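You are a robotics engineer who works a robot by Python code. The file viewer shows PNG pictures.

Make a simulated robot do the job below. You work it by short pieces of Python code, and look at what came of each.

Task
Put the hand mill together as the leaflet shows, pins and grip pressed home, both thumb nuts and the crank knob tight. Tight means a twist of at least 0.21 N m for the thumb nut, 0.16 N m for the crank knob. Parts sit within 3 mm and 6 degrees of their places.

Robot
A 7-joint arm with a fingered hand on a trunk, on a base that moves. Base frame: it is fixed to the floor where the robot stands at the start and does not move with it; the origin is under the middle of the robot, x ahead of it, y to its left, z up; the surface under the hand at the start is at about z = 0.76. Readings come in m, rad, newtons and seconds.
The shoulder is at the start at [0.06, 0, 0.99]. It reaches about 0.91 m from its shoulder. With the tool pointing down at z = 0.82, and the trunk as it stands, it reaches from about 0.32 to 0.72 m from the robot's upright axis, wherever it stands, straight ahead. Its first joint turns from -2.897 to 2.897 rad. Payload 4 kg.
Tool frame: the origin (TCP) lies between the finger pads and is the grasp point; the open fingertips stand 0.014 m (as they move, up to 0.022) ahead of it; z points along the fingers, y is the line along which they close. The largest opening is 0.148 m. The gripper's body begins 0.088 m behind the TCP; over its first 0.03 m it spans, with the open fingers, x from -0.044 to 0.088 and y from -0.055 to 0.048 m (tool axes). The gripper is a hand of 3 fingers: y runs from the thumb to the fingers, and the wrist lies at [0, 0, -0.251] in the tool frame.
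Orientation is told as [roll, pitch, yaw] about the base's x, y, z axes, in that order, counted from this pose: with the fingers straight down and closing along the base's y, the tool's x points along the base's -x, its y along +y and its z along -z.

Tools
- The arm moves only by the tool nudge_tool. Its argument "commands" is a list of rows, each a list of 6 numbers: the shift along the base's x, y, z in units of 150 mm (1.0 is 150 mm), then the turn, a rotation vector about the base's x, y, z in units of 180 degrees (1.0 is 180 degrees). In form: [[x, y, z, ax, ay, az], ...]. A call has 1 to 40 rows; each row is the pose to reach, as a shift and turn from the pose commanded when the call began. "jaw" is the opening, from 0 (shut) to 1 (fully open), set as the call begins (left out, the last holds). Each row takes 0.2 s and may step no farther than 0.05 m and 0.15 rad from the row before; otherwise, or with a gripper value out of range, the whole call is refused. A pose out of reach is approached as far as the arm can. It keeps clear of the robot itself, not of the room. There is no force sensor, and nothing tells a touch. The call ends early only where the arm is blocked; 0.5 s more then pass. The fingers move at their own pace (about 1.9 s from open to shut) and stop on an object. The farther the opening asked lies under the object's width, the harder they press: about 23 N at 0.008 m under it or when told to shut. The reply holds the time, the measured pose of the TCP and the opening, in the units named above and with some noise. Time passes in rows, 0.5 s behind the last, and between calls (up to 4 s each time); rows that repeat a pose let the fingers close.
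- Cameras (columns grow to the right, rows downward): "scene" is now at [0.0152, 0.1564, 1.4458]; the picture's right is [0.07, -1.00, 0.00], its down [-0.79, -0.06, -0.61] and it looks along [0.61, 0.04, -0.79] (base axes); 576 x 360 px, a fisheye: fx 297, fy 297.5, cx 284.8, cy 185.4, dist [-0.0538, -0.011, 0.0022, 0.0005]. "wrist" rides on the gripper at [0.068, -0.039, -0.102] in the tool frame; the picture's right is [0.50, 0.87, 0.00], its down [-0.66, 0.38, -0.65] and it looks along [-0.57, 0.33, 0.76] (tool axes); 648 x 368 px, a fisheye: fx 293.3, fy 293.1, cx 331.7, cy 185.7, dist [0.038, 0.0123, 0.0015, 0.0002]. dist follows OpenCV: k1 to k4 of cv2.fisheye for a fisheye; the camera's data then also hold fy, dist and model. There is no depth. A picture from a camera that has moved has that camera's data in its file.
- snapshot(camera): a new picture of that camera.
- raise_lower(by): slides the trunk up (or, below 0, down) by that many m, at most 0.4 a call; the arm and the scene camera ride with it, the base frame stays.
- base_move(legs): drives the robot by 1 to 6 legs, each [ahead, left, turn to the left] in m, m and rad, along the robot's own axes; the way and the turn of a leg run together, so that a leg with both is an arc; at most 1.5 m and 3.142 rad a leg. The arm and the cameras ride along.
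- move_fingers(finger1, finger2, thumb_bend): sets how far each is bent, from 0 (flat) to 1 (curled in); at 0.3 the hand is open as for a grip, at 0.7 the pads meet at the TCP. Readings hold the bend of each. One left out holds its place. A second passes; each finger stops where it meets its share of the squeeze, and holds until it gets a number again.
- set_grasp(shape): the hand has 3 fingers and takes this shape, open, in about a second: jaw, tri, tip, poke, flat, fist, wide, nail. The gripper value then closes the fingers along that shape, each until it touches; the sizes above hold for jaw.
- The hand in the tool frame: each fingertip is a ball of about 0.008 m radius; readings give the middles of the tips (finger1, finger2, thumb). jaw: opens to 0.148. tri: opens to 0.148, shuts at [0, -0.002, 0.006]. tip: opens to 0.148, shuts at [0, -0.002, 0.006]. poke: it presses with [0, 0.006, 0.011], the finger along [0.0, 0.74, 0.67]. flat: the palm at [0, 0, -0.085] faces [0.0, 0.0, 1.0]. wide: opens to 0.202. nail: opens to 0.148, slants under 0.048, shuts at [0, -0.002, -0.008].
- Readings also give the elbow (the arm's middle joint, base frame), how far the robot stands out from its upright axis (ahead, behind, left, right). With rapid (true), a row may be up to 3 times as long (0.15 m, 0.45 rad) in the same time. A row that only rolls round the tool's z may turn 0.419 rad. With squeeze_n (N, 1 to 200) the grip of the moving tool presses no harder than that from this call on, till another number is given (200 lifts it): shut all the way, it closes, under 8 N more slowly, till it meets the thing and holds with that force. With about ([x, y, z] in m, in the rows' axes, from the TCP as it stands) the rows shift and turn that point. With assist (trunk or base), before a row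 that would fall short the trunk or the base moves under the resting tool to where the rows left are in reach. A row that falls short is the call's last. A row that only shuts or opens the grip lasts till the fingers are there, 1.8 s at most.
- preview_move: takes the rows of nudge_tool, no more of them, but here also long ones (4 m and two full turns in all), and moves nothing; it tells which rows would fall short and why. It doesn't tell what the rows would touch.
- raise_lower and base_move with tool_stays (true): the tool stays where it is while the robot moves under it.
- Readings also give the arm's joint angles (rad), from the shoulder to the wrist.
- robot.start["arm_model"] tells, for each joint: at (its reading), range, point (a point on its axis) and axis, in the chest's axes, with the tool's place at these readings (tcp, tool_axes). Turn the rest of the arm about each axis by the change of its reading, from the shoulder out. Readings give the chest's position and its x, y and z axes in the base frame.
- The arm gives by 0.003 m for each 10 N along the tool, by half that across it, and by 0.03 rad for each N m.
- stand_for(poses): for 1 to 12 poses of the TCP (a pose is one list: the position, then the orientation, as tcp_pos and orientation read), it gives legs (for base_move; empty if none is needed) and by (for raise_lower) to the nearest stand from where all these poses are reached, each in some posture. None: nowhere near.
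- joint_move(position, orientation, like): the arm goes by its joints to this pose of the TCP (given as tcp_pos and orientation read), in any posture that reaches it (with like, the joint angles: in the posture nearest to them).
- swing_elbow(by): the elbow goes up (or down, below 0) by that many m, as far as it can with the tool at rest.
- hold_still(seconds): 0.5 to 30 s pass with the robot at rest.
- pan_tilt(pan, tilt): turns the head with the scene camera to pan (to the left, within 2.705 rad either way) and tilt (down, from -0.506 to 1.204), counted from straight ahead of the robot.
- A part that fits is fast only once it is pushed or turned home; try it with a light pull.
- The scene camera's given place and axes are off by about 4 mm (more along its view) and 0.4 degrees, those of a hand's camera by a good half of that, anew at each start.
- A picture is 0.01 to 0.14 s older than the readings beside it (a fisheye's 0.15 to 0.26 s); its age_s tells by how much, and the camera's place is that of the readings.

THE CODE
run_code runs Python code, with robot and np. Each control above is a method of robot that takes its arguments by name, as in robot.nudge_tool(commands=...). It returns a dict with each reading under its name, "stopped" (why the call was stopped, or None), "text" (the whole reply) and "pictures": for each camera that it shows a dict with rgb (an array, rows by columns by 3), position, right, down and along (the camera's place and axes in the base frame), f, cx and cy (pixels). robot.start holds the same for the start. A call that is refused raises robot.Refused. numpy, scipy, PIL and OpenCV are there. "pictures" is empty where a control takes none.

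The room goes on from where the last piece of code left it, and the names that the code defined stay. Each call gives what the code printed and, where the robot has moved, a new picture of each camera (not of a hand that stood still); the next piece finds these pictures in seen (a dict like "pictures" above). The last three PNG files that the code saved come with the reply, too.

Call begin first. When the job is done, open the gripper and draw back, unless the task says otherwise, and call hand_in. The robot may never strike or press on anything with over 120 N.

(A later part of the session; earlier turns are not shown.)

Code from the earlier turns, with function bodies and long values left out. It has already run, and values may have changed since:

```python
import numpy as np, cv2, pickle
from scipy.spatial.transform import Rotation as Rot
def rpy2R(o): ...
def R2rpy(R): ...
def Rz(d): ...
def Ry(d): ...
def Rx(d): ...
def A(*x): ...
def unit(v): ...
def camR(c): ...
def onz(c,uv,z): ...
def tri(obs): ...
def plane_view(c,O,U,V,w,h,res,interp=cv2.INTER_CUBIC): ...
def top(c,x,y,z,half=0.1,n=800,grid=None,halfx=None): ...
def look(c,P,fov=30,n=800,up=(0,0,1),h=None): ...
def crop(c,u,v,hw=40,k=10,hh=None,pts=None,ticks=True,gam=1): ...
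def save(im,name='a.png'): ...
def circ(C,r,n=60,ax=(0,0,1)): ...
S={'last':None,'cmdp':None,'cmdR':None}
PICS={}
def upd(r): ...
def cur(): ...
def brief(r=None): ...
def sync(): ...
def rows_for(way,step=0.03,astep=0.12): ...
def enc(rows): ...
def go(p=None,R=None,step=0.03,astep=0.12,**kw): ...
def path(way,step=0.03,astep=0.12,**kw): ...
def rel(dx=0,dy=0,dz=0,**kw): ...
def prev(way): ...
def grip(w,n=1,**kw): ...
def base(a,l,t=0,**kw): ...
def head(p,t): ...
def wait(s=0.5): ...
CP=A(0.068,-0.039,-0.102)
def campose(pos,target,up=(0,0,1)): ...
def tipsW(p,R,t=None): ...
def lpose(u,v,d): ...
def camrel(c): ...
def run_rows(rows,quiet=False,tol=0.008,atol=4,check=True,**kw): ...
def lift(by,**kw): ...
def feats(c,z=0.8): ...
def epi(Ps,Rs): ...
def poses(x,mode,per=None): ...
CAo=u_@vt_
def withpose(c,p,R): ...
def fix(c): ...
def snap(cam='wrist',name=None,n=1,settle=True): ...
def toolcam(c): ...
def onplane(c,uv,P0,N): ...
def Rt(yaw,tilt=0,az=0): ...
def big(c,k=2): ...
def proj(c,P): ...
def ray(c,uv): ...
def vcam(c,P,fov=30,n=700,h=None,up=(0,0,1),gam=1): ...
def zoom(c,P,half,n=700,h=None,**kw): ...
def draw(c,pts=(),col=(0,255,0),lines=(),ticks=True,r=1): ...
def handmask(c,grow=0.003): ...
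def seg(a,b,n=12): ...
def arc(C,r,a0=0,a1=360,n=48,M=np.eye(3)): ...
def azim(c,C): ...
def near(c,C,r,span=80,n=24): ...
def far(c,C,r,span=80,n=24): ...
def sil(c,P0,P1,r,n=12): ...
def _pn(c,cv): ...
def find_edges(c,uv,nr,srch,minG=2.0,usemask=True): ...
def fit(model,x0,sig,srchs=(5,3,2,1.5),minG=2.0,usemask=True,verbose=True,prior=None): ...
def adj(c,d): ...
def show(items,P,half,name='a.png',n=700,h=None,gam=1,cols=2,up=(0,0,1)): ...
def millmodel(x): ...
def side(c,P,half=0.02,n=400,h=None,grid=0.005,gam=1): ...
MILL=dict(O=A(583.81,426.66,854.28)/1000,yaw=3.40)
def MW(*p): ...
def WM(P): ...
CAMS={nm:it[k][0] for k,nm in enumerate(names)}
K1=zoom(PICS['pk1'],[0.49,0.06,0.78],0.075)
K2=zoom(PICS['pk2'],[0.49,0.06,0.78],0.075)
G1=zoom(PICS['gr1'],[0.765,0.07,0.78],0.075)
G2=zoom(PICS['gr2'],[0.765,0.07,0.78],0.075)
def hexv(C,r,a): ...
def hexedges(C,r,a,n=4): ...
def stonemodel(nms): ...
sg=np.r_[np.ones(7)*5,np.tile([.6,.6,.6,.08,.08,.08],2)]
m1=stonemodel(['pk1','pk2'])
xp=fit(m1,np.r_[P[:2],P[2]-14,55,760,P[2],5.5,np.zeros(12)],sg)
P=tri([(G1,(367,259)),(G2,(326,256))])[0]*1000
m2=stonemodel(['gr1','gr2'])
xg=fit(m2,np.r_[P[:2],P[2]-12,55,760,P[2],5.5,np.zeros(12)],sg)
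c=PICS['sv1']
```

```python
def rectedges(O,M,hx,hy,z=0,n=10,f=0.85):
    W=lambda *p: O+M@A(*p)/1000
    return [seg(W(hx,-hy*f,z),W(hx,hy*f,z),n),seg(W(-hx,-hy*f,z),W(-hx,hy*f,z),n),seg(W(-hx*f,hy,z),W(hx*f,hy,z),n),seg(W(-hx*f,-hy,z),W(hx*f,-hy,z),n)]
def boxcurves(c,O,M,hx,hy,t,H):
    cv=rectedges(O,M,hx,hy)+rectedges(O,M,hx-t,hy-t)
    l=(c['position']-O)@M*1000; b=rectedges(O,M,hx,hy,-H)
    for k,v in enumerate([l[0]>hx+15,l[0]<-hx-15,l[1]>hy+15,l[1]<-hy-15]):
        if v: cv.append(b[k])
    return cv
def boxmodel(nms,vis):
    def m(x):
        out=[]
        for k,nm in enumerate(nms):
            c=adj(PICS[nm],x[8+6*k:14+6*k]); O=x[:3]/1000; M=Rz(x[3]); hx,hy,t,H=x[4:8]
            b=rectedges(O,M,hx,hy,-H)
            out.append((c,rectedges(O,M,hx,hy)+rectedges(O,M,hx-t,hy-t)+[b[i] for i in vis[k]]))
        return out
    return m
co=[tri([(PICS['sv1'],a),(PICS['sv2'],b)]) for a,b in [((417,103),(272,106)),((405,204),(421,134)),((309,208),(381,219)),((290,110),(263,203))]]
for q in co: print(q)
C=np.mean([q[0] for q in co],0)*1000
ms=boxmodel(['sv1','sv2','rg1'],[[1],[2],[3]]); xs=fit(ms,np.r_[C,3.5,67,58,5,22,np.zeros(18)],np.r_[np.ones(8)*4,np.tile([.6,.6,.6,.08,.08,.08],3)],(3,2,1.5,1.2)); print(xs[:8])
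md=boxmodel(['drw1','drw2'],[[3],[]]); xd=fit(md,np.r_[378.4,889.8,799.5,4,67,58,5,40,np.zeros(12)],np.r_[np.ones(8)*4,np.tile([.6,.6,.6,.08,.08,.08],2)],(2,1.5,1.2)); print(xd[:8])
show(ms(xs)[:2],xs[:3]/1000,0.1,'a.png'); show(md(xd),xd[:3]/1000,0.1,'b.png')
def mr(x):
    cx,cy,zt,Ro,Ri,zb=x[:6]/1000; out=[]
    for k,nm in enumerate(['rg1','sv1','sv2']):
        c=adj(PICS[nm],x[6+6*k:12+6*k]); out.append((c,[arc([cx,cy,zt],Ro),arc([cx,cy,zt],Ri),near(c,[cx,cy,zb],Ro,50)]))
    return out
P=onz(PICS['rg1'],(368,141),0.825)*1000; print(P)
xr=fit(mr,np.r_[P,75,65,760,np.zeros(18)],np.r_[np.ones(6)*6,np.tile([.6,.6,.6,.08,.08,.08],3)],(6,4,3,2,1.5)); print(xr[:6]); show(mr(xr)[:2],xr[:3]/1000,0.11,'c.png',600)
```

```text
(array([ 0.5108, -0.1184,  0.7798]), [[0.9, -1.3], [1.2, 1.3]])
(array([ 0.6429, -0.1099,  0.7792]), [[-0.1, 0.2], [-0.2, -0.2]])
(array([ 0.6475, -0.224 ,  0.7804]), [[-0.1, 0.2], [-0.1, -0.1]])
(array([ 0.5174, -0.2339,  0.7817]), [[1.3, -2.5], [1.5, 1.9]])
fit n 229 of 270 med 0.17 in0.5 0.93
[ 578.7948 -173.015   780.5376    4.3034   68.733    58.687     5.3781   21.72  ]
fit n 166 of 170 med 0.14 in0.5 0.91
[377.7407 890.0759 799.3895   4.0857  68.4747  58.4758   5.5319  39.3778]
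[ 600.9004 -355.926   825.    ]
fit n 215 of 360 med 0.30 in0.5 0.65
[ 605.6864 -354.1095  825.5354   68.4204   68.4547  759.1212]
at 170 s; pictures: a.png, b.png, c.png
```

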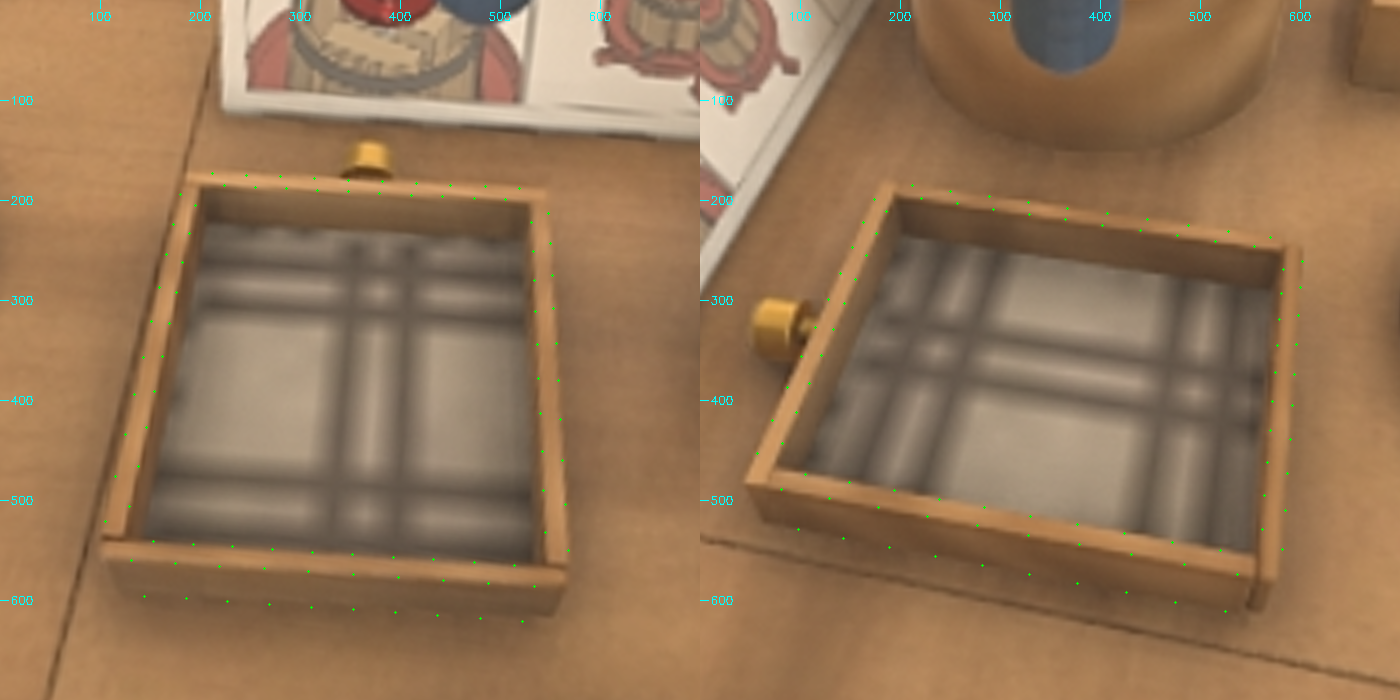

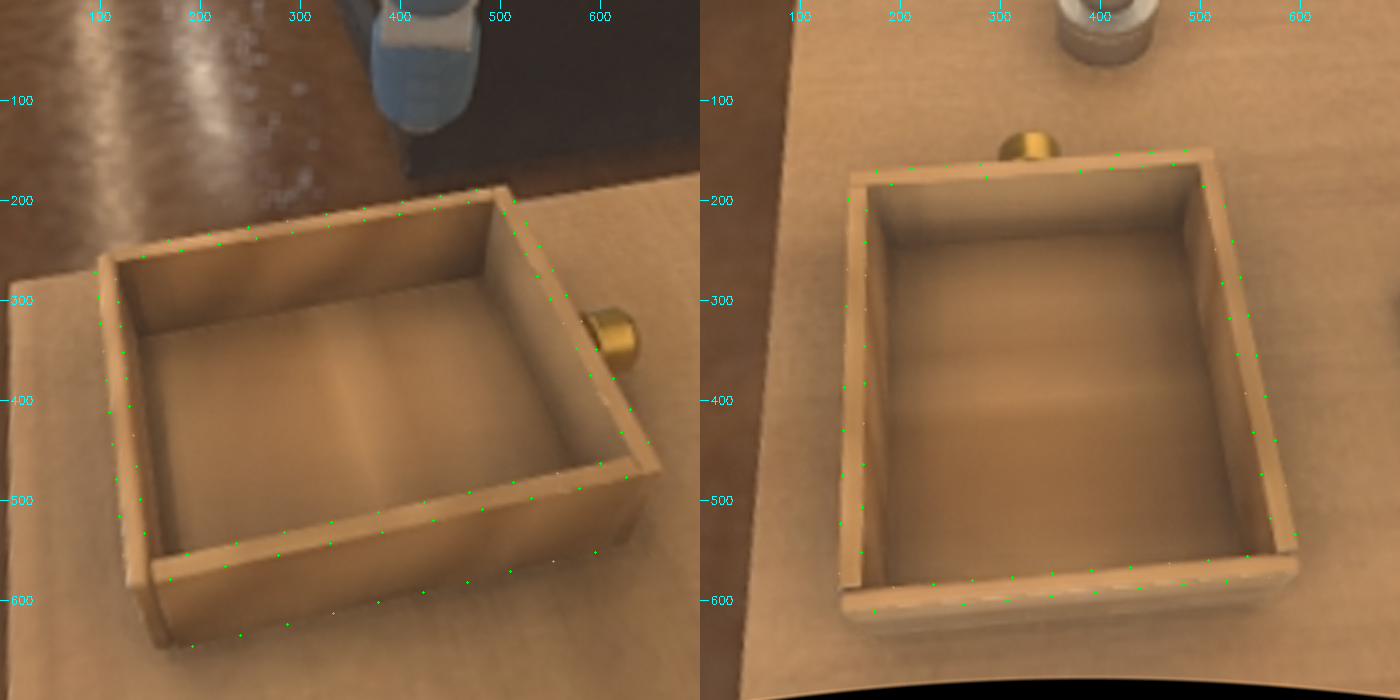

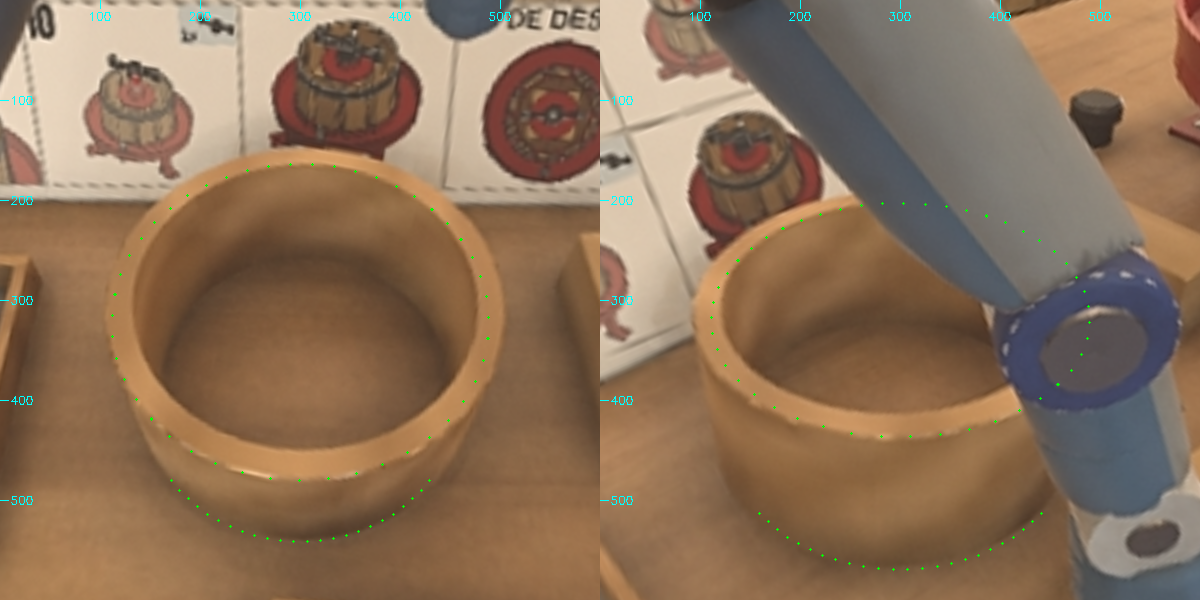

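```python
lib8=r'''
MP=A(82.68,119.61,79.57,5.33,97.74,4.83,3.84,49.41,4.99,59.34,11.87,2.87)
def millcurves(c,O,yaw,parts='pesrhl'):
    Rm=Rz(yaw); W=lambda *p: O+Rm@A(*p)/1000
    hx,hy,ro,rh,sy,sr,tr,hX,hR,slY,sx,sw=MP; cv=[]
    if 'p' in parts: cv+=[seg(W(-hx,-hy,0),W(-hx,hy,0),24),seg(W(hx,-hy,0),W(hx,hy,0),24),seg(W(-hx,hy,0),W(hx,hy,0),18),seg(W(-hx,-hy,0),W(hx,-hy,0),18)]
    if 'r' in parts: cv+=[far(c,W(0,0,rh),ro/1000,70,24)]
    if 's' in parts: cv+=sil(c,W(0,0,15),W(0,0,168),sr/1000,20)
    if 'S' in parts: cv+=sil(c,W(0,0,85),W(0,0,168),sr/1000,16)
    for s in(1,-1):
        if 'e' in parts: cv+=sil(c,W(0,s*sy,10),W(0,s*sy,88),tr/1000,10)
        if 'h' in parts: cv+=[arc(W(s*hX,0,0),hR/1000,0,330,12)]
        if 'l' in parts: cv+=[seg(W(-sx*.7,s*slY+t*sw,0),W(sx*.7,s*slY+t*sw,0),5) for t in(1,-1)]+[seg(W(t*sx,s*slY-sw*.3,0),W(t*sx,s*slY+sw*.3,0),2) for t in(1,-1)]
    return cv
def locate(c,parts='pesrhl',srchs=(4,3,2,1.5),sp=2.0,sa=0.15,name=None):
    "camera corrected so that the mill sits at its modelled place"
    m=lambda x:(lambda d:[(d,millcurves(d,MILL['O'],MILL['yaw'],parts))])(adj(c,x))
    x=fit(m,np.zeros(6),[sp,sp,sp,sa,sa,sa*1.5],srchs); print('camera correction',np.round(x,2))
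    if name: show(m(x),MW(0,0,30),0.17,name,800)
    return m(x)[0][0],x
def est():
    "best estimate of the TCP from the reading and the wrist camera's place"
    c=snap('wrist',settle=False); p1,R1=c['raw']; R=Rot.from_matrix([R1@CAo.T,c['R']]).mean().as_matrix()
    return (p1-R@CP+c['tcp'])/2,R
def sync():
    p,R=cur(); S['cmdp']=p; S['cmdR']=R
    S['cmdp'],S['cmdR']=est()
def toolpose(c):
    t=toolcam(c); R=camR(c)@camR(t).T; return c['position']-R@t['position'],R
def goto(x,y,h=0.0,**kw):
    bx,by,bh=S['last']['robot x, y, heading']; d=Rz(-np.degrees(bh))@A(x-bx,y-by,0)
    r=upd(robot.base_move(legs=[[float(d[0]),float(d[1]),float(h-bh)]],**kw)); wait(0.5); sync(); brief(r); print(r['robot x, y, heading']); return r
'''
open('lib8.py','w').write(lib8); exec(lib8)
path([(A(0.50,-0.33,1.05),Rt(-30)),(A(0.42,-0.28,1.10),Rt(-30))])
goto(-0.06,0.40)
c=snap('wrist','m1',n=2); d,x=locate(c,name='a.png')
```

```text
at [ 0.4192 -0.281   1.1013] err mm [-0.8 -1.   1.3] rot err [ 0.1 -0.2 -0.2] w 0.1467 q [ 0.26 -0.09  0.2   1.7   0.02  1.52 -1.11]
t 177.1 tcp [0.336, 0.3995, 1.1016] rpy [  0.3   0.1 -30.4] w 0.1467 bend [0.3, 0.3, 0.3] q [ 0.26 -0.09  0.2   1.7   0.02  1.52 -1.11] stop None
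[-0.0602, 0.4145, -0.002]
fit n 226 of 240 med 0.17 in0.5 0.91
camera correction [ 0.89 -0.08 -0.19 -0.03  0.06  0.07]
at 178 s; pictures: scene, wrist, a.png
```

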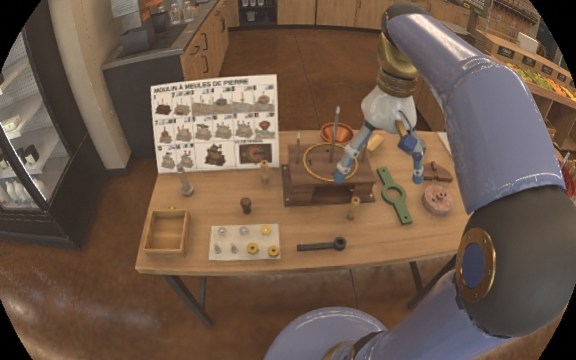

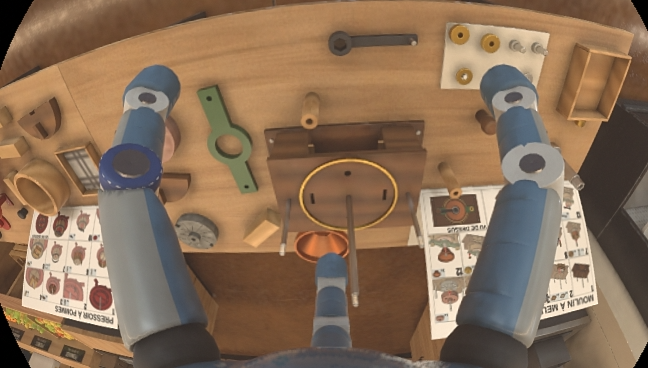

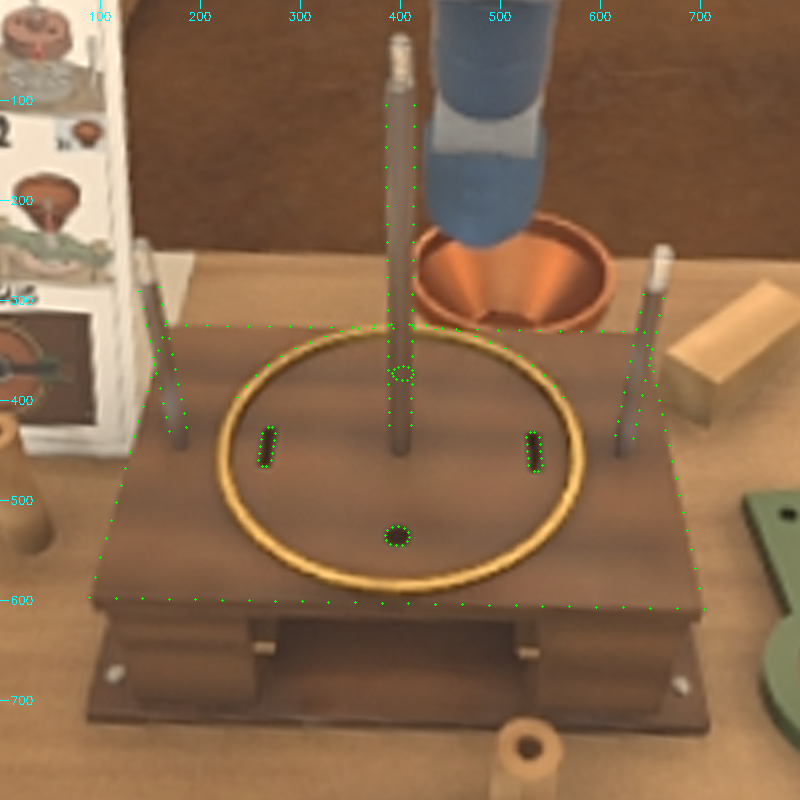

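```python
def cylmodel(cams,hole=True,bottom=True):
    def m(x):
        cx,cy,zt,R,rh,zb=x[:6]/1000; out=[]
        for k,c0 in enumerate(cams):
            c=adj(c0,x[6+6*k:12+6*k]); cv=[arc([cx,cy,zt],R,n=24)]+sil(c,[cx,cy,zb+0.1*(zt-zb)],[cx,cy,zt-0.1*(zt-zb)],R,8)
            if hole: cv.append(arc([cx,cy,zt],rh,n=14))
            if bottom: cv.append(near(c,[cx,cy,zb],R,60,8))
            out.append((c,cv))
        return out
    return m
def cs_(n,s=0.6): return np.tile([s,s,s,.08,.08,.08],n)
m=cylmodel([CAMS['front1'],CAMS['front2'],CAMS['cal8'],CAMS['cal2']]); xsp=fit(m,np.r_[451.6,370,840.3,11.5,4.6,760,np.zeros(24)],np.r_[np.ones(6)*3,cs_(4,0.3)],(3,2,1.5)); print(xsp[:6])
SP1=xsp[:3]/1000
path([(A(0.42,0.38,1.0),Rt(-60)),(SP1+A(0,0,0.05),Rt(-86.6))],jaw=0.05/0.148)
c=snap('wrist','sp1'); 
m=cylmodel([c]); x=fit(m,np.r_[xsp[:6],np.zeros(6)],np.r_[3,3,.3,.1,.1,.3,cs_(1,0.01)],(4,2,1.5)); print(x[:6]); print(toolpose(c)[0],S['cmdp'])
show(m(x),SP1,0.06)
```

```text
fit n 219 of 248 med 0.11 in0.5 0.96
[452.7988 368.9089 839.4114  11.8474   4.9129 759.6792]
at [0.4535 0.3691 0.8889] err mm [ 0.7  0.2 -0.5] rot err [ 0.1 -0.1 -0.1] w 0.0493 q [ 0.18  0.39  0.1   1.77 -0.05  0.98 -0.12]
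fit n 58 of 62 med 0.15 in0.5 0.88
[452.4919 368.2286 839.3195  11.7542   4.9157 759.6987]
[0.453  0.37   0.8883] [0.4528 0.3689 0.8894]
at 181 s; pictures: scene, wrist, a.png
```

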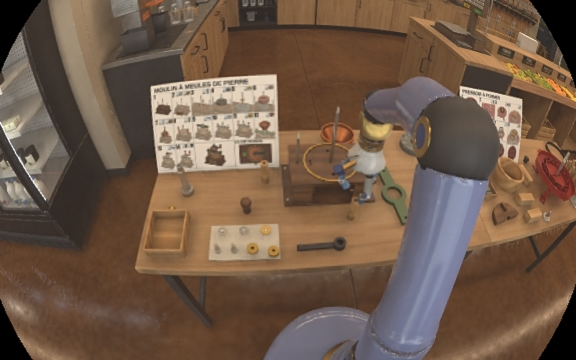

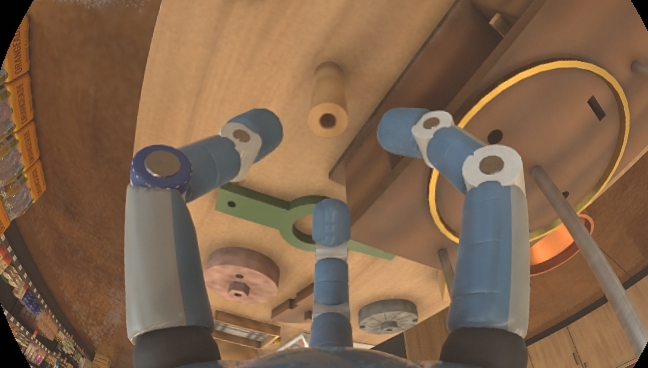

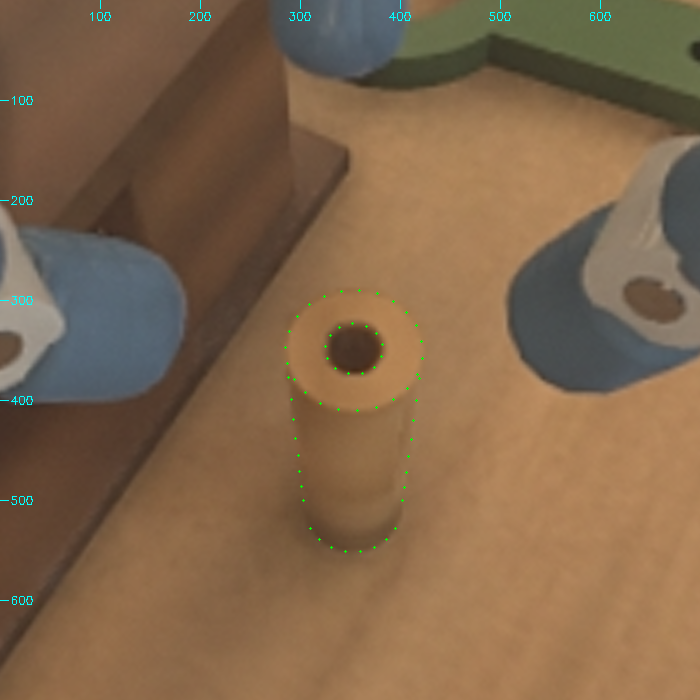

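```python
go(A(0.4525,0.3683,0.828),step=0.015)
grip(0.034); 
c=snap('wrist','sp2'); print(S['last']['fingertips'])
grip(0.0,squeeze_n=7); wait(1); print(S['last']['text'])
c=snap('wrist','sp3')
save([crop(PICS['sp2'],332,180,90,4,ticks=False),crop(c,332,180,90,4,ticks=False)])
```

```text
at [0.4517 0.3688 0.827 ] err mm [-0.8  0.5 -1. ] rot err [ 0.1  0.1 -0.1] w 0.0493 q [ 0.17  0.49  0.1   1.84 -0.06  0.82 -0.11]
at [0.4514 0.3689 0.8271] err mm [-1.1  0.6 -0.9] rot err [ 0.1 -0.1 -0.1] w 0.0349 q [ 0.17  0.49  0.1   1.84 -0.06  0.82 -0.11]
[[0.0206, 0.0119, 0.0069], [-0.0203, 0.012, 0.0058], [0.0003, -0.0253, 0.0064]]
at [0.4514 0.3689 0.827 ] err mm [-1.1  0.6 -1. ] rot err [ 0.1 -0.1 -0.1] w 0.0209 q [ 0.17  0.49  0.1   1.84 -0.06  0.82 -0.11]
t: 186.6
tcp_pos: [0.4514, 0.3689, 0.827]
orientation: [0.001, 0.001, -1.514]
grip_width: 0.0209
shape: jaw
bend: [0.66, 0.65, 0.64]
fingertips: [[0.0143, 0.0081, 0.0059], [-0.0153, 0.0085, 0.0067], [0.0005, -0.0177, 0.0044]]
joint angles: [0.173, 0.487, 0.096, 1.838, -0.059, 0.819, -0.108]
elbow: [0.1906, 0.3842, 1.2737]
trunk travel left (down, up): [-0.426, 0.164]
robot x, y, heading: [-0.0602, 0.4143, -0.002]
stands out: [0.558, 0.326, 0.329, 0.314]
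chest position: [-0.0564, 0.4135, 0.9907]
chest axes: [[1.0, -0.0019, -0.0001], [0.0019, 1.0, 0.0], [0.0001, 0.0, 1.0]]
head pan, tilt: [-0.002, 0.85]
at 187 s; pictures: scene, wrist, a.png
```

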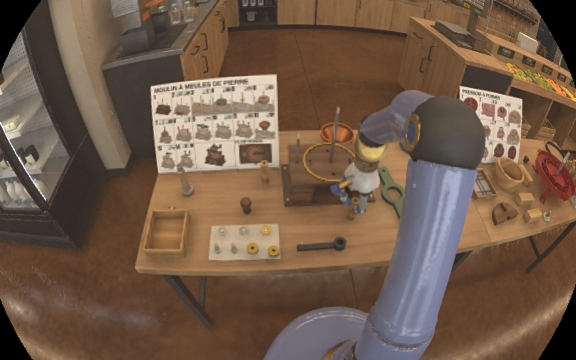

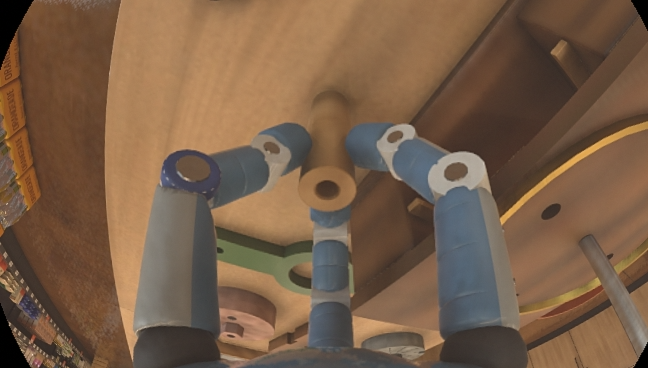

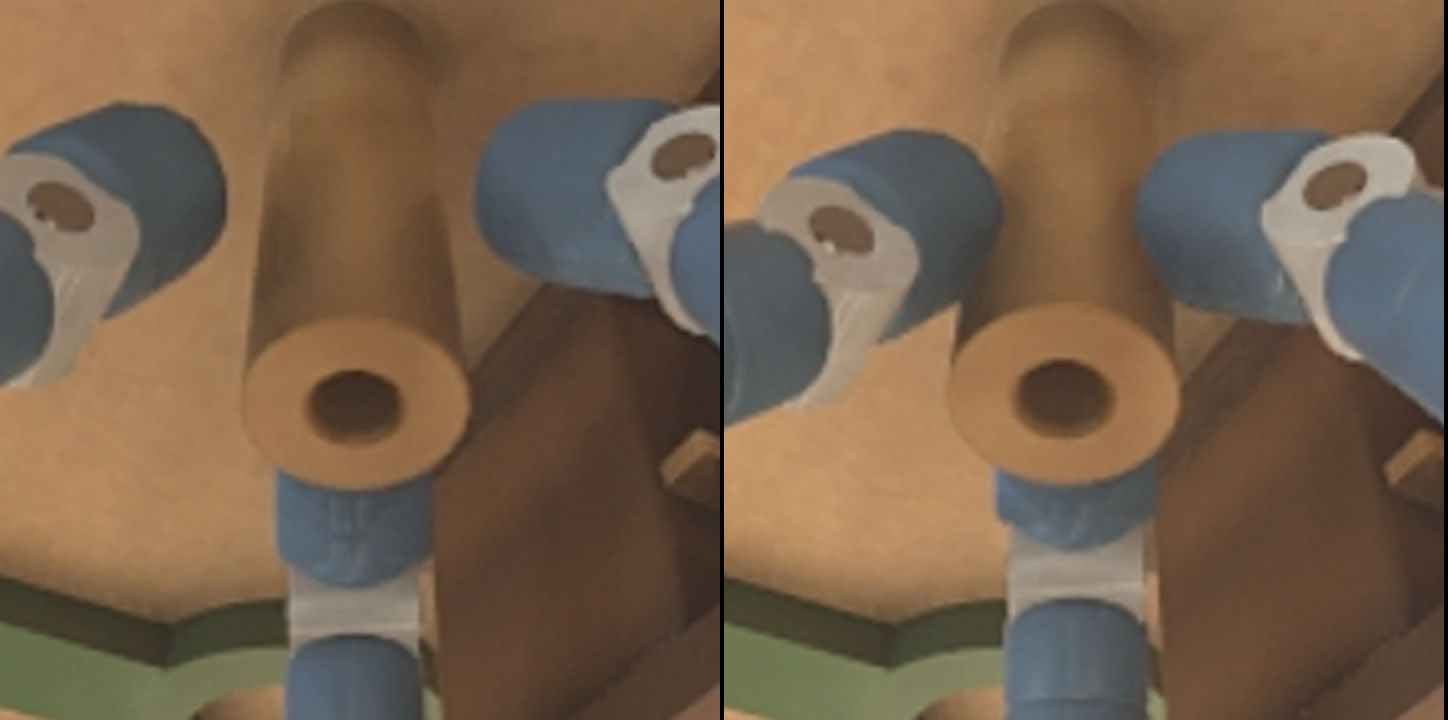

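```python
lib9=r'''
def frame(x):
    "x: position mm, tilt about x and y in deg (, yaw)"
    M=Rot.from_rotvec(np.radians([x[3],x[4],0])).as_matrix()
    if len(x)>5: M=M@Rz(x[5])
    return np.array(x[:3])/1000,M
class Body:
    def __init__(s,c,O,M): s.c=c; s.O=O; s.M=M; l=(c['position']-O)@M; s.az=np.degrees(np.arctan2(l[1],l[0])); s.l=l*1000
    def W(s,*p): return s.O+s.M@A(*p)/1000
    def circ(s,z,r,n=24,cx=0,cy=0): return arc(s.W(cx,cy,z),r/1000,0,360*(1-1/n),n,s.M)
    def near(s,z,r,span=60,n=12): return arc(s.W(0,0,z),r/1000,s.az-span,s.az+span,n,s.M)
    def far(s,z,r,span=60,n=12): return arc(s.W(0,0,z),r/1000,s.az+180-span,s.az+180+span,n,s.M)
    def arc(s,z,r,a0,a1,n=12): return arc(s.W(0,0,z),r/1000,a0,a1,n,s.M)
    def sil(s,z0,z1,r,n=8,cx=0,cy=0): return sil(s.c,s.W(cx,cy,z0),s.W(cx,cy,z1),r/1000,n)
    def seg(s,a,b,n=6): return seg(s.W(*a),s.W(*b),n)
    def hexa(s,z,r,a=0,n=4,idx=range(6)):
        v=[A(r*np.cos(np.radians(a+60*i)),r*np.sin(np.radians(a+60*i)),z) for i in range(7)]
        return [s.seg(v[i]*.82+v[i+1]*.18,v[i]*.18+v[i+1]*.82,n) for i in idx]
def fitbody(c,shape,x0,sig=None,srchs=(6,4,2.5,1.5),name=None,half=0.06,gam=1,**kw):
    cams=c if isinstance(c,list) else [c]
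    x0=np.array(x0,float); sig=[4,4,4,3,3,5][:len(x0)] if sig is None else sig
    m=lambda x:[(k,shape(Body(k,*frame(x)))) for k in cams]
    x=fit(m,x0,sig,srchs,**kw); print('body',np.round(x,2))
    if name: show(m(x),x[:3]/1000,half,name,700,gam=gam)
    return x
def intool(c,x):
    O,M=frame(x); p,R=toolpose(c); return R.T@(O-p),R.T@M
def xof(O,M,yaw=False):
    z=M[:,2]; ax=np.cross([0,0,1],z); s=np.linalg.norm(ax); rv=ax/max(s,1e-12)*np.arctan2(s,z[2])
    x=np.r_[O*1000,np.degrees(rv[:2])]
    if yaw: Y=Rot.from_rotvec(rv).as_matrix().T@M; x=np.r_[x,np.degrees(np.arctan2(Y[1,0],Y[0,0]))]
    return x
def predict(c,h,yaw=False):
    p,R=toolpose(c); return xof(p+R@h[0],R@h[1],yaw)
def spacer(b): return [b.circ(0,11.85),b.circ(0,4.9,14),b.near(-79.7,11.85,60,10)]+b.sil(-75,-6,11.85,14)
'''
open('lib9.py','w').write(lib9); exec(lib9)
rel(dz=0.015,step=0.008)
c=snap('wrist','sp4',n=2); p,R=toolpose(c)
x=fitbody(c,spacer,np.r_[p*1000+A(0,0,12),0,0],name='a.png'); h=intool(c,x); print(h[0]*1000,h[1][:,2])
x2=fitbody(PICS['sp2'],spacer,np.r_[452.5,368.3,839.4,0,0]); print(intool(PICS['sp2'],x2)[0]*1000)
```

```text
at [0.4532 0.3695 0.8424] err mm [ 0.7  1.2 -0.6] rot err [ 0.1 -0.1 -0.1] w 0.021 q [ 0.17  0.46  0.1   1.82 -0.06  0.86 -0.11]
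fit n 23 of 76 med 0.12 in0.5 0.91
body [450.62 369.24 855.69   0.04  -2.23]
[  0.2406  -2.2095 -14.1898] [ 0.0034 -0.0385 -0.9993]
fit n 44 of 76 med 0.15 in0.5 0.95
body [452.38 368.28 838.67   0.05   0.03]
[ -1.0469   1.0138 -12.4114]
at 188 s; pictures: scene, wrist, a.png
```

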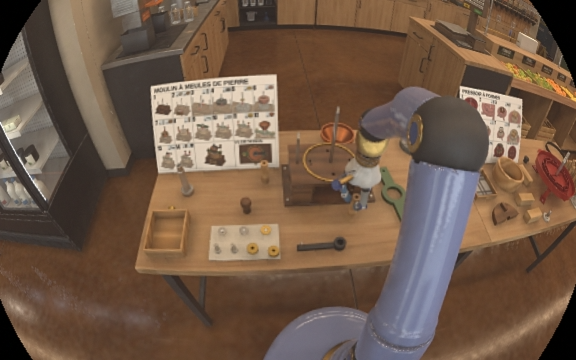

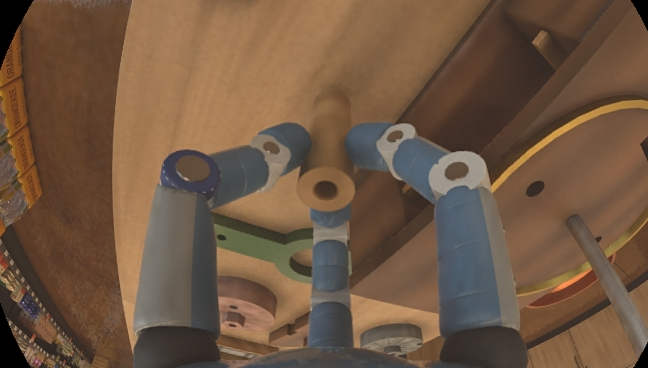

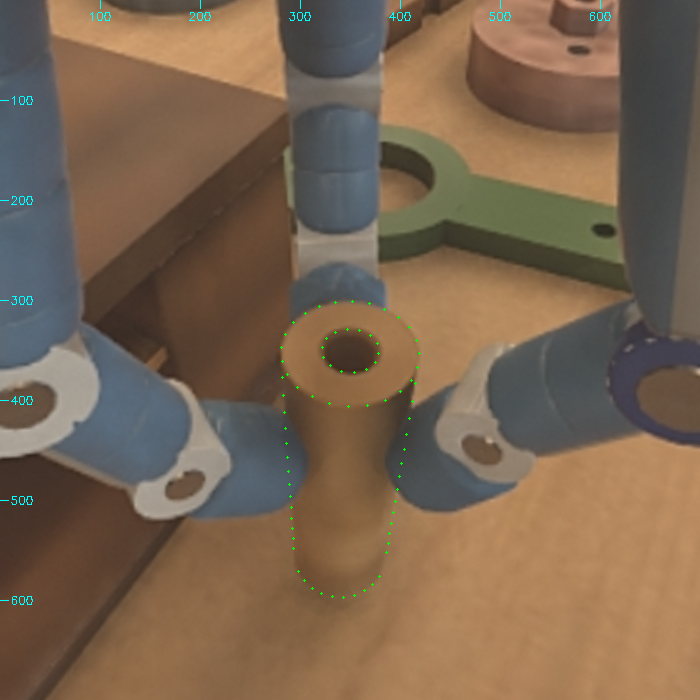

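```python
lib10=r'''
def handmask(c,grow=0.003):
    "depth of the hand in each pixel (inf where it is not)"
    if c['rgb'].shape[1]!=648: return np.full(c['rgb'].shape[:2],np.inf,np.float32)
    if 'hdepth' in c: return c['hdepth']
    t=toolcam(c); m=np.full((368,648),99,np.float32); L=[]
    for tip in c['tips']:
        e=unit([tip[0],tip[1],0]); r=np.hypot(tip[0],tip[1])
        kn=np.interp(r,[0.008,0.023,0.082],[0.052,0.058,0.064])
        pts=[e*0.036+A(0,0,-0.095),e*kn+A(0,0,-0.05),e*np.interp(r,[0.008,0.023,0.082],[0.02,0.032,0.074])+A(0,0,-0.02),tip]; rad=[0.013,0.013,0.0105,0.008]
        for i in range(3):
            for s in np.linspace(0,1,10):
                P=pts[i]*(1-s)+pts[i+1]*s; rr=rad[i]*(1-s)+rad[i+1]*s+grow*0.5; D=np.linalg.norm(P-t['position'])
                L.append((D,proj(t,P),rr))
    for D,uv,rr in sorted(L,key=lambda a:-a[0]): cv2.circle(m,(int(uv[0]),int(uv[1])),int(300*rr/D+1),float(D-0.006),-1)
    m[345:]=0; m[c['rgb'].max(2)<6]=0
    c['hdepth']=m; return m
def fit(model,x0,sig,srchs=(5,3,2,1.5),minG=2.0,usemask=True,verbose=True,prior=None):
    x0=np.array(x0,float); x=x0.copy(); sig=np.array(sig,float); xp=x0 if prior is None else np.array(prior,float)
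    for sr in srchs:
        T=[]
        for c,cvs in model(x):
            pn=[_pn(c,cv) for cv in cvs]; uv=np.vstack([p[0] for p in pn]); nr=np.vstack([p[1] for p in pn])
            e,ok,g=find_edges(c,uv,nr,sr,minG,False)
            if usemask:
                H,W=c['rgb'].shape[:2]; ok&=handmask(c)[np.clip(uv[:,1].astype(int),0,H-1),np.clip(uv[:,0].astype(int),0,W-1)]>np.linalg.norm(np.vstack(cvs)-c['position'],axis=1)
            T.append((e,nr,ok,np.clip(g/10,0.3,1)))
        def f(x):
            return np.concatenate([(((proj(c,np.vstack(cvs))-e)*nr).sum(1)*w)[ok] for (c,cvs),(e,nr,ok,w) in zip(model(x),T)])
        fs=max(0.25,sr*0.25)
        for itn in range(6):
            r0=f(x); J=np.stack([(f(x+np.eye(len(x))[i]*1e-3)-r0)/1e-3 for i in range(len(x))],1)
            w=1/(1+(r0/fs)**2); Hs=(J*w[:,None]).T@J+np.diag((0.4/sig)**2); g=(J*w[:,None]).T@r0+(x-xp)*(0.4/sig)**2
            dx=-np.linalg.solve(Hs,g); x=x+dx
            if np.abs(dx).max()<0.01: break
    res=f(x); S['sd']=np.sqrt(np.diag(np.linalg.inv(Hs)))*0.4
    if verbose: print('fit n',len(res),'of',sum(len(t[0]) for t in T),'med %.2f in0.5 %.2f'%(np.median(np.abs(res)),(np.abs(res)<0.5).mean()),'sd',np.round(S['sd'][:6],2))
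    return x
def upright(h,R):
    "tool orientation near R for which the held part's axis is upright"
    z=R@h[1][:,2]; ax=np.cross(z,[0,0,1]); s=np.linalg.norm(ax)
    return Rot.from_rotvec(ax/max(s,1e-12)*np.arctan2(s,z[2])).as_matrix()@R
def tcp_for(h,O,R): return np.array(O)-R@h[0]
'''
open('lib10.py','w').write(lib10); exec(lib10)
x=fitbody(c,spacer,x); h=intool(c,x); print(h[0]*1000,h[1][:,2])
Ru=upright(h,S['cmdR']); tgt=A(0.425,0.275,0.8394)
path([(S['cmdp']+A(-0.025,0,0.005),None),(tcp_for(h,tgt+A(0,0,0.015),Ru),Ru)],step=0.02)
go(tcp_for(h,tgt+A(0,0,0.0003),Ru),step=0.004)
c=snap('wrist','sp5'); x=fitbody(c,spacer,predict(c,h),name='a.png')
```

```text
fit n 53 of 76 med 0.16 in0.5 0.79 sd [0.16 0.22 0.29 0.17 0.14]
body [450.44 369.44 855.92  -0.05  -2.34]
[  0.4465  -2.3749 -14.4196] [ 0.0051 -0.0403 -0.9992]
at [0.4272 0.276  0.84  ] err mm [0.4 1.3 0.1] rot err [-0.  -0.1  0.1] w 0.0203 q [ 0.35  0.48  0.05  1.8  -0.04  0.9  -0.33]
at [0.4278 0.2746 0.8259] err mm [ 1.  -0.1  0.7] rot err [-0.1 -0.  -0.1] w 0.0203 q [ 0.35  0.5   0.05  1.82 -0.05  0.86 -0.33]
fit n 52 of 76 med 0.14 in0.5 0.83 sd [0.14 0.22 0.29 0.12 0.13]
body [425.51 276.27 839.23  -1.25   0.97]
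at 192 s; pictures: scene, wrist, a.png
```

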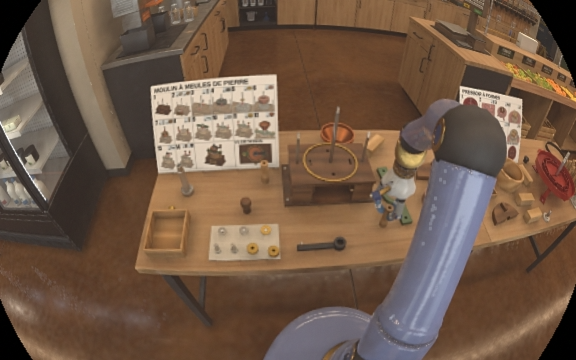

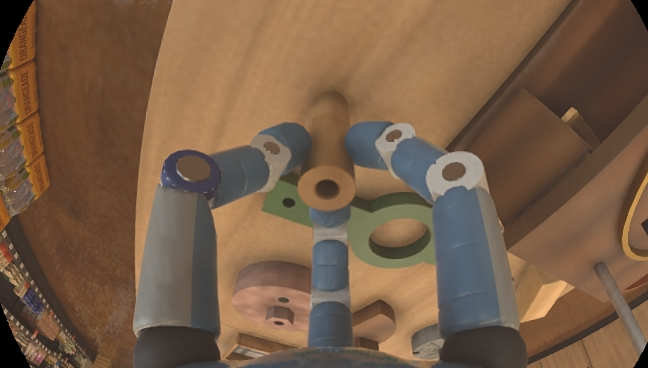

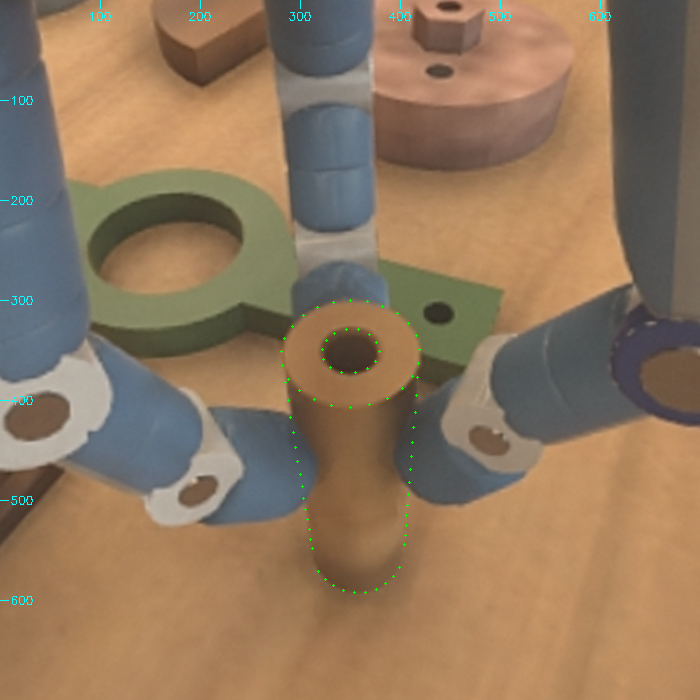

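```python
grip(0.028); grip(0.05); rel(dz=0.05,step=0.015)
c=snap('wrist','sp6'); x=fitbody(c,spacer,np.r_[425,276,839.4,0,0]); SP1=x[:3]/1000
go(A(0.40,0.33,1.0),Rt(-86.6))
FT=[]
for b in [0.0,0.1,0.2,0.25,0.3,0.4,0.5,0.6,0.65,0.7,0.75,0.8,0.9,1.0]:
    r=upd(robot.move_fingers(finger1=0.3,finger2=0.3,thumb_bend=b)); r=wait(0.5); FT.append((b,r['bend'][2],r['fingertips'][2])); print(b,r['bend'],r['fingertips'],r['grip_width'])
    c=snap('wrist','th%d'%round(b*100),settle=False); snap('scene','ths%d'%round(b*100),settle=False)
save(np.vstack([np.hstack([PICS['th%d'%k]['rgb'][:,:420] for k in ks]) for ks in[(0,20,50),(70,80,100)]]))
```

```text
at [0.428  0.2748 0.8254] err mm [1.2 0.1 0.2] rot err [-0.1 -0.  -0.1] w 0.0276 q [ 0.35  0.5   0.05  1.82 -0.05  0.86 -0.33]
at [0.428  0.2747 0.8255] err mm [ 1.2 -0.   0.3] rot err [-0.1 -0.  -0.1] w 0.0494 q [ 0.35  0.5   0.05  1.82 -0.05  0.86 -0.33]
at [0.4271 0.2744 0.8759] err mm [ 0.3 -0.3  0.7] rot err [-0.1 -0.  -0.1] w 0.0493 q [ 0.35  0.42  0.05  1.77 -0.04  0.99 -0.34]
fit n 75 of 76 med 0.17 in0.5 0.88 sd [0.16 0.26 0.53 0.14 0.13]
body [424.94 273.96 839.81  -0.03   0.09]
at [0.4014 0.3318 0.9984] err mm [ 1.4  1.8 -1.6] rot err [-0.1 -0.   0.1] w 0.0493 q [ 0.28  0.16  0.09  1.74 -0.01  1.25 -0.25]
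0.0 [0.42, 0.42, 0.41] [[0.0516, 0.0301, 0.0085], [-0.0512, 0.03, 0.0081], [0.0003, -0.0718, 0.0043]] 0.0983
0.1 [0.33, 0.35, 0.33] [[0.0648, 0.038, 0.0071], [-0.0629, 0.0359, 0.0061], [0.0005, -0.089, -0.0005]] 0.1274
0.2 [0.3, 0.3, 0.22] [[0.0706, 0.041, 0.006], [-0.0706, 0.0401, 0.006], [0.0004, -0.0931, 0.0002]] 0.1373
0.25 [0.3, 0.3, 0.24] [[0.0706, 0.041, 0.006], [-0.0706, 0.0401, 0.006], [-0.0006, -0.0878, 0.0029]] 0.1321
0.3 [0.3, 0.3, 0.29] [[0.0706, 0.041, 0.006], [-0.0706, 0.0401, 0.006], [0.0003, -0.0818, 0.0061]] 0.1274
0.4 [0.3, 0.3, 0.29] [[0.0706, 0.041, 0.006], [-0.0706, 0.0401, 0.006], [-0.0003, -0.0882, 0.0036]] 0.1323
0.5 [0.3, 0.3, 0.3] [[0.0706, 0.041, 0.006], [-0.0706, 0.0401, 0.006], [-0.0002, -0.0797, 0.0078]] 0.1251
0.6 [0.3, 0.3, 0.31] [[0.0706, 0.041, 0.006], [-0.0706, 0.0401, 0.006], [0.0003, -0.0566, 0.0141]] 0.1054
0.65 [0.3, 0.3, 0.66] [[0.0706, 0.041, 0.006], [-0.0706, 0.0401, 0.006], [0.0, -0.0358, 0.0144]] 0.0905
0.7 [0.3, 0.3, 0.72] [[0.0706, 0.041, 0.006], [-0.0706, 0.0401, 0.006], [-0.0003, -0.0169, 0.0122]] 0.0775
0.75 [0.3, 0.3, 0.75] [[0.0706, 0.041, 0.006], [-0.0706, 0.0401, 0.006], [-0.0001, -0.0002, 0.0013]] 0.067
0.8 [0.3, 0.3, 0.8] [[0.0706, 0.041, 0.006], [-0.0706, 0.0401, 0.006], [-0.0001, 0.008, -0.0027]] 0.0643
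0.9 [0.3, 0.3, 0.9] [[0.0706, 0.041, 0.006], [-0.0706, 0.0401, 0.006], [-0.0011, 0.0185, -0.0162]] 0.0627
1.0 [0.3, 0.3, 1.0] [[0.0706, 0.041, 0.006], [-0.0706, 0.0401, 0.006], [0.0005, 0.0253, -0.029]] 0.0657
at 220 s; pictures: scene, wrist, a.png
```

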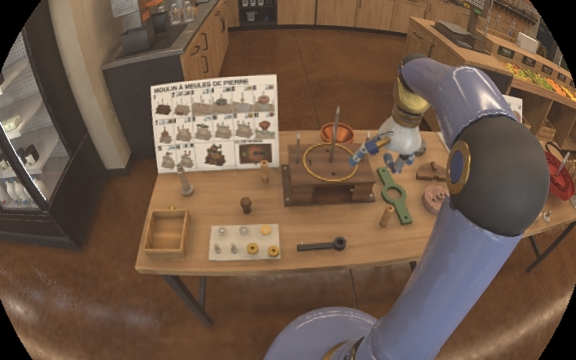

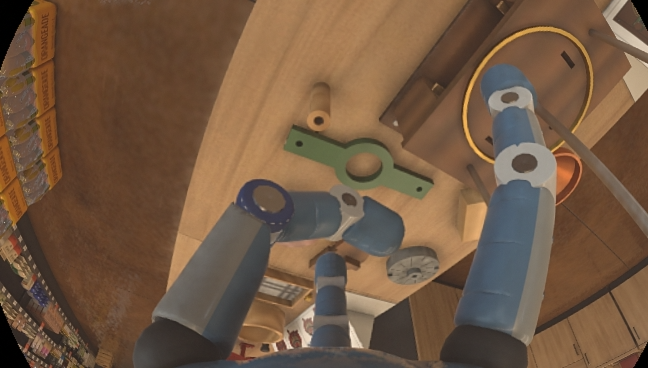

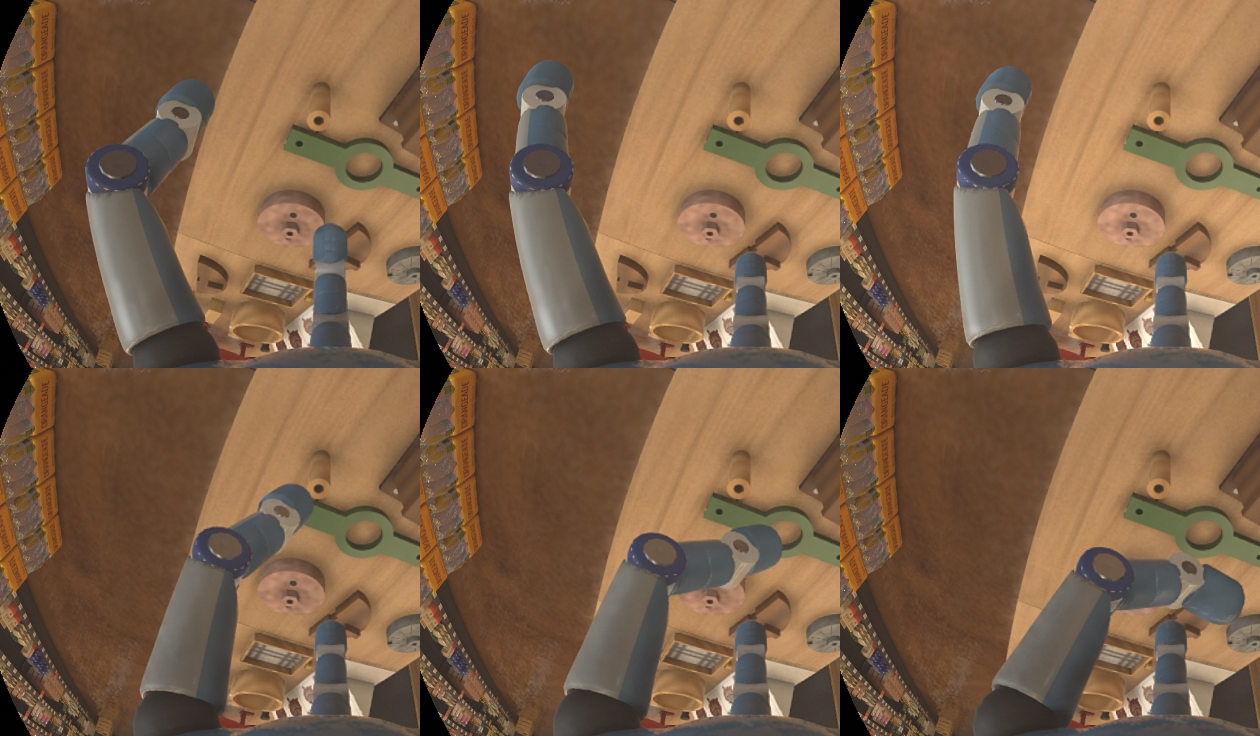

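```python
grip(0.148,squeeze_n=12); wait(1); print(S['last']['fingertips'])
for b in [0.35,0.4,0.45,0.5,0.55,0.6,0.65,0.7,0.6,0.5,0.4,0.3,0.2,0.1,0.0]:
    r=upd(robot.move_fingers(thumb_bend=b)); a=r['fingertips'][2]; r=wait(1.0); a2=r['fingertips'][2]; r=wait(2.0); print(b,r['bend'],a,a2,r['fingertips'][2])
```

```text
at [0.4013 0.3316 0.9982] err mm [ 1.3  1.6 -1.8] rot err [0.1 0.  0.1] w 0.1463 q [ 0.28  0.16  0.09  1.74 -0.01  1.25 -0.25]
[[0.0706, 0.041, 0.006], [-0.0713, 0.0409, 0.0061], [-0.0002, -0.0824, 0.0064]]
0.35 [0.3, 0.3, 0.34] [0.0, -0.0819, 0.0049] [-0.0006, -0.0745, 0.006] [0.0001, -0.0713, 0.0055]
0.4 [0.3, 0.3, 0.39] [0.0003, -0.0646, 0.0061] [-0.0007, -0.0587, 0.0051] [0.0, -0.0603, 0.0047]
0.45 [0.3, 0.3, 0.44] [0.0004, -0.0473, 0.0039] [0.0002, -0.0494, 0.0043] [0.0002, -0.0494, 0.0043]
0.5 [0.3, 0.3, 0.5] [0.0002, -0.0406, 0.0043] [0.0003, -0.0409, 0.004] [0.0003, -0.0409, 0.004]
0.55 [0.3, 0.3, 0.55] [0.0002, -0.0322, 0.0037] [-0.0007, -0.0321, 0.0043] [-0.0007, -0.0321, 0.0043]
0.6 [0.3, 0.3, 0.6] [0.0005, -0.0238, 0.0053] [0.0001, -0.025, 0.0044] [0.0001, -0.025, 0.0044]
0.65 [0.3, 0.3, 0.65] [-0.0002, -0.0162, 0.0061] [-0.0006, -0.017, 0.0054] [-0.0006, -0.017, 0.0054]
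0.7 [0.3, 0.3, 0.7] [-0.0003, -0.0081, 0.0061] [-0.0003, -0.0081, 0.0061] [-0.0003, -0.0081, 0.0061]
0.6 [0.3, 0.3, 0.6] [0.0, -0.0262, 0.0058] [0.0001, -0.0252, 0.0051] [0.0001, -0.0252, 0.0051]
0.5 [0.3, 0.3, 0.5] [-0.0004, -0.0425, 0.0051] [0.0, -0.0404, 0.0043] [0.0, -0.0404, 0.0043]
0.4 [0.3, 0.3, 0.39] [0.0, -0.0595, 0.0053] [0.0, -0.0595, 0.0053] [0.0, -0.0595, 0.0053]
0.3 [0.3, 0.3, 0.31] [-0.0004, -0.0705, 0.0077] [0.0002, -0.0823, 0.0062] [0.0002, -0.0823, 0.0062]
0.2 [0.3, 0.3, 0.19] [-0.0005, -0.0933, -0.0002] [-0.0005, -0.0933, -0.0002] [-0.0005, -0.0933, -0.0002]
0.1 [0.3, 0.3, 0.09] [0.0002, -0.1039, -0.0068] [-0.0006, -0.1035, -0.0083] [-0.0006, -0.1035, -0.0083]
0.0 [0.3, 0.3, 0.01] [0.0, -0.1117, -0.0147] [0.0, -0.1117, -0.0147] [0.0, -0.1117, -0.0147]
at 283 s; pictures: scene, wrist
```

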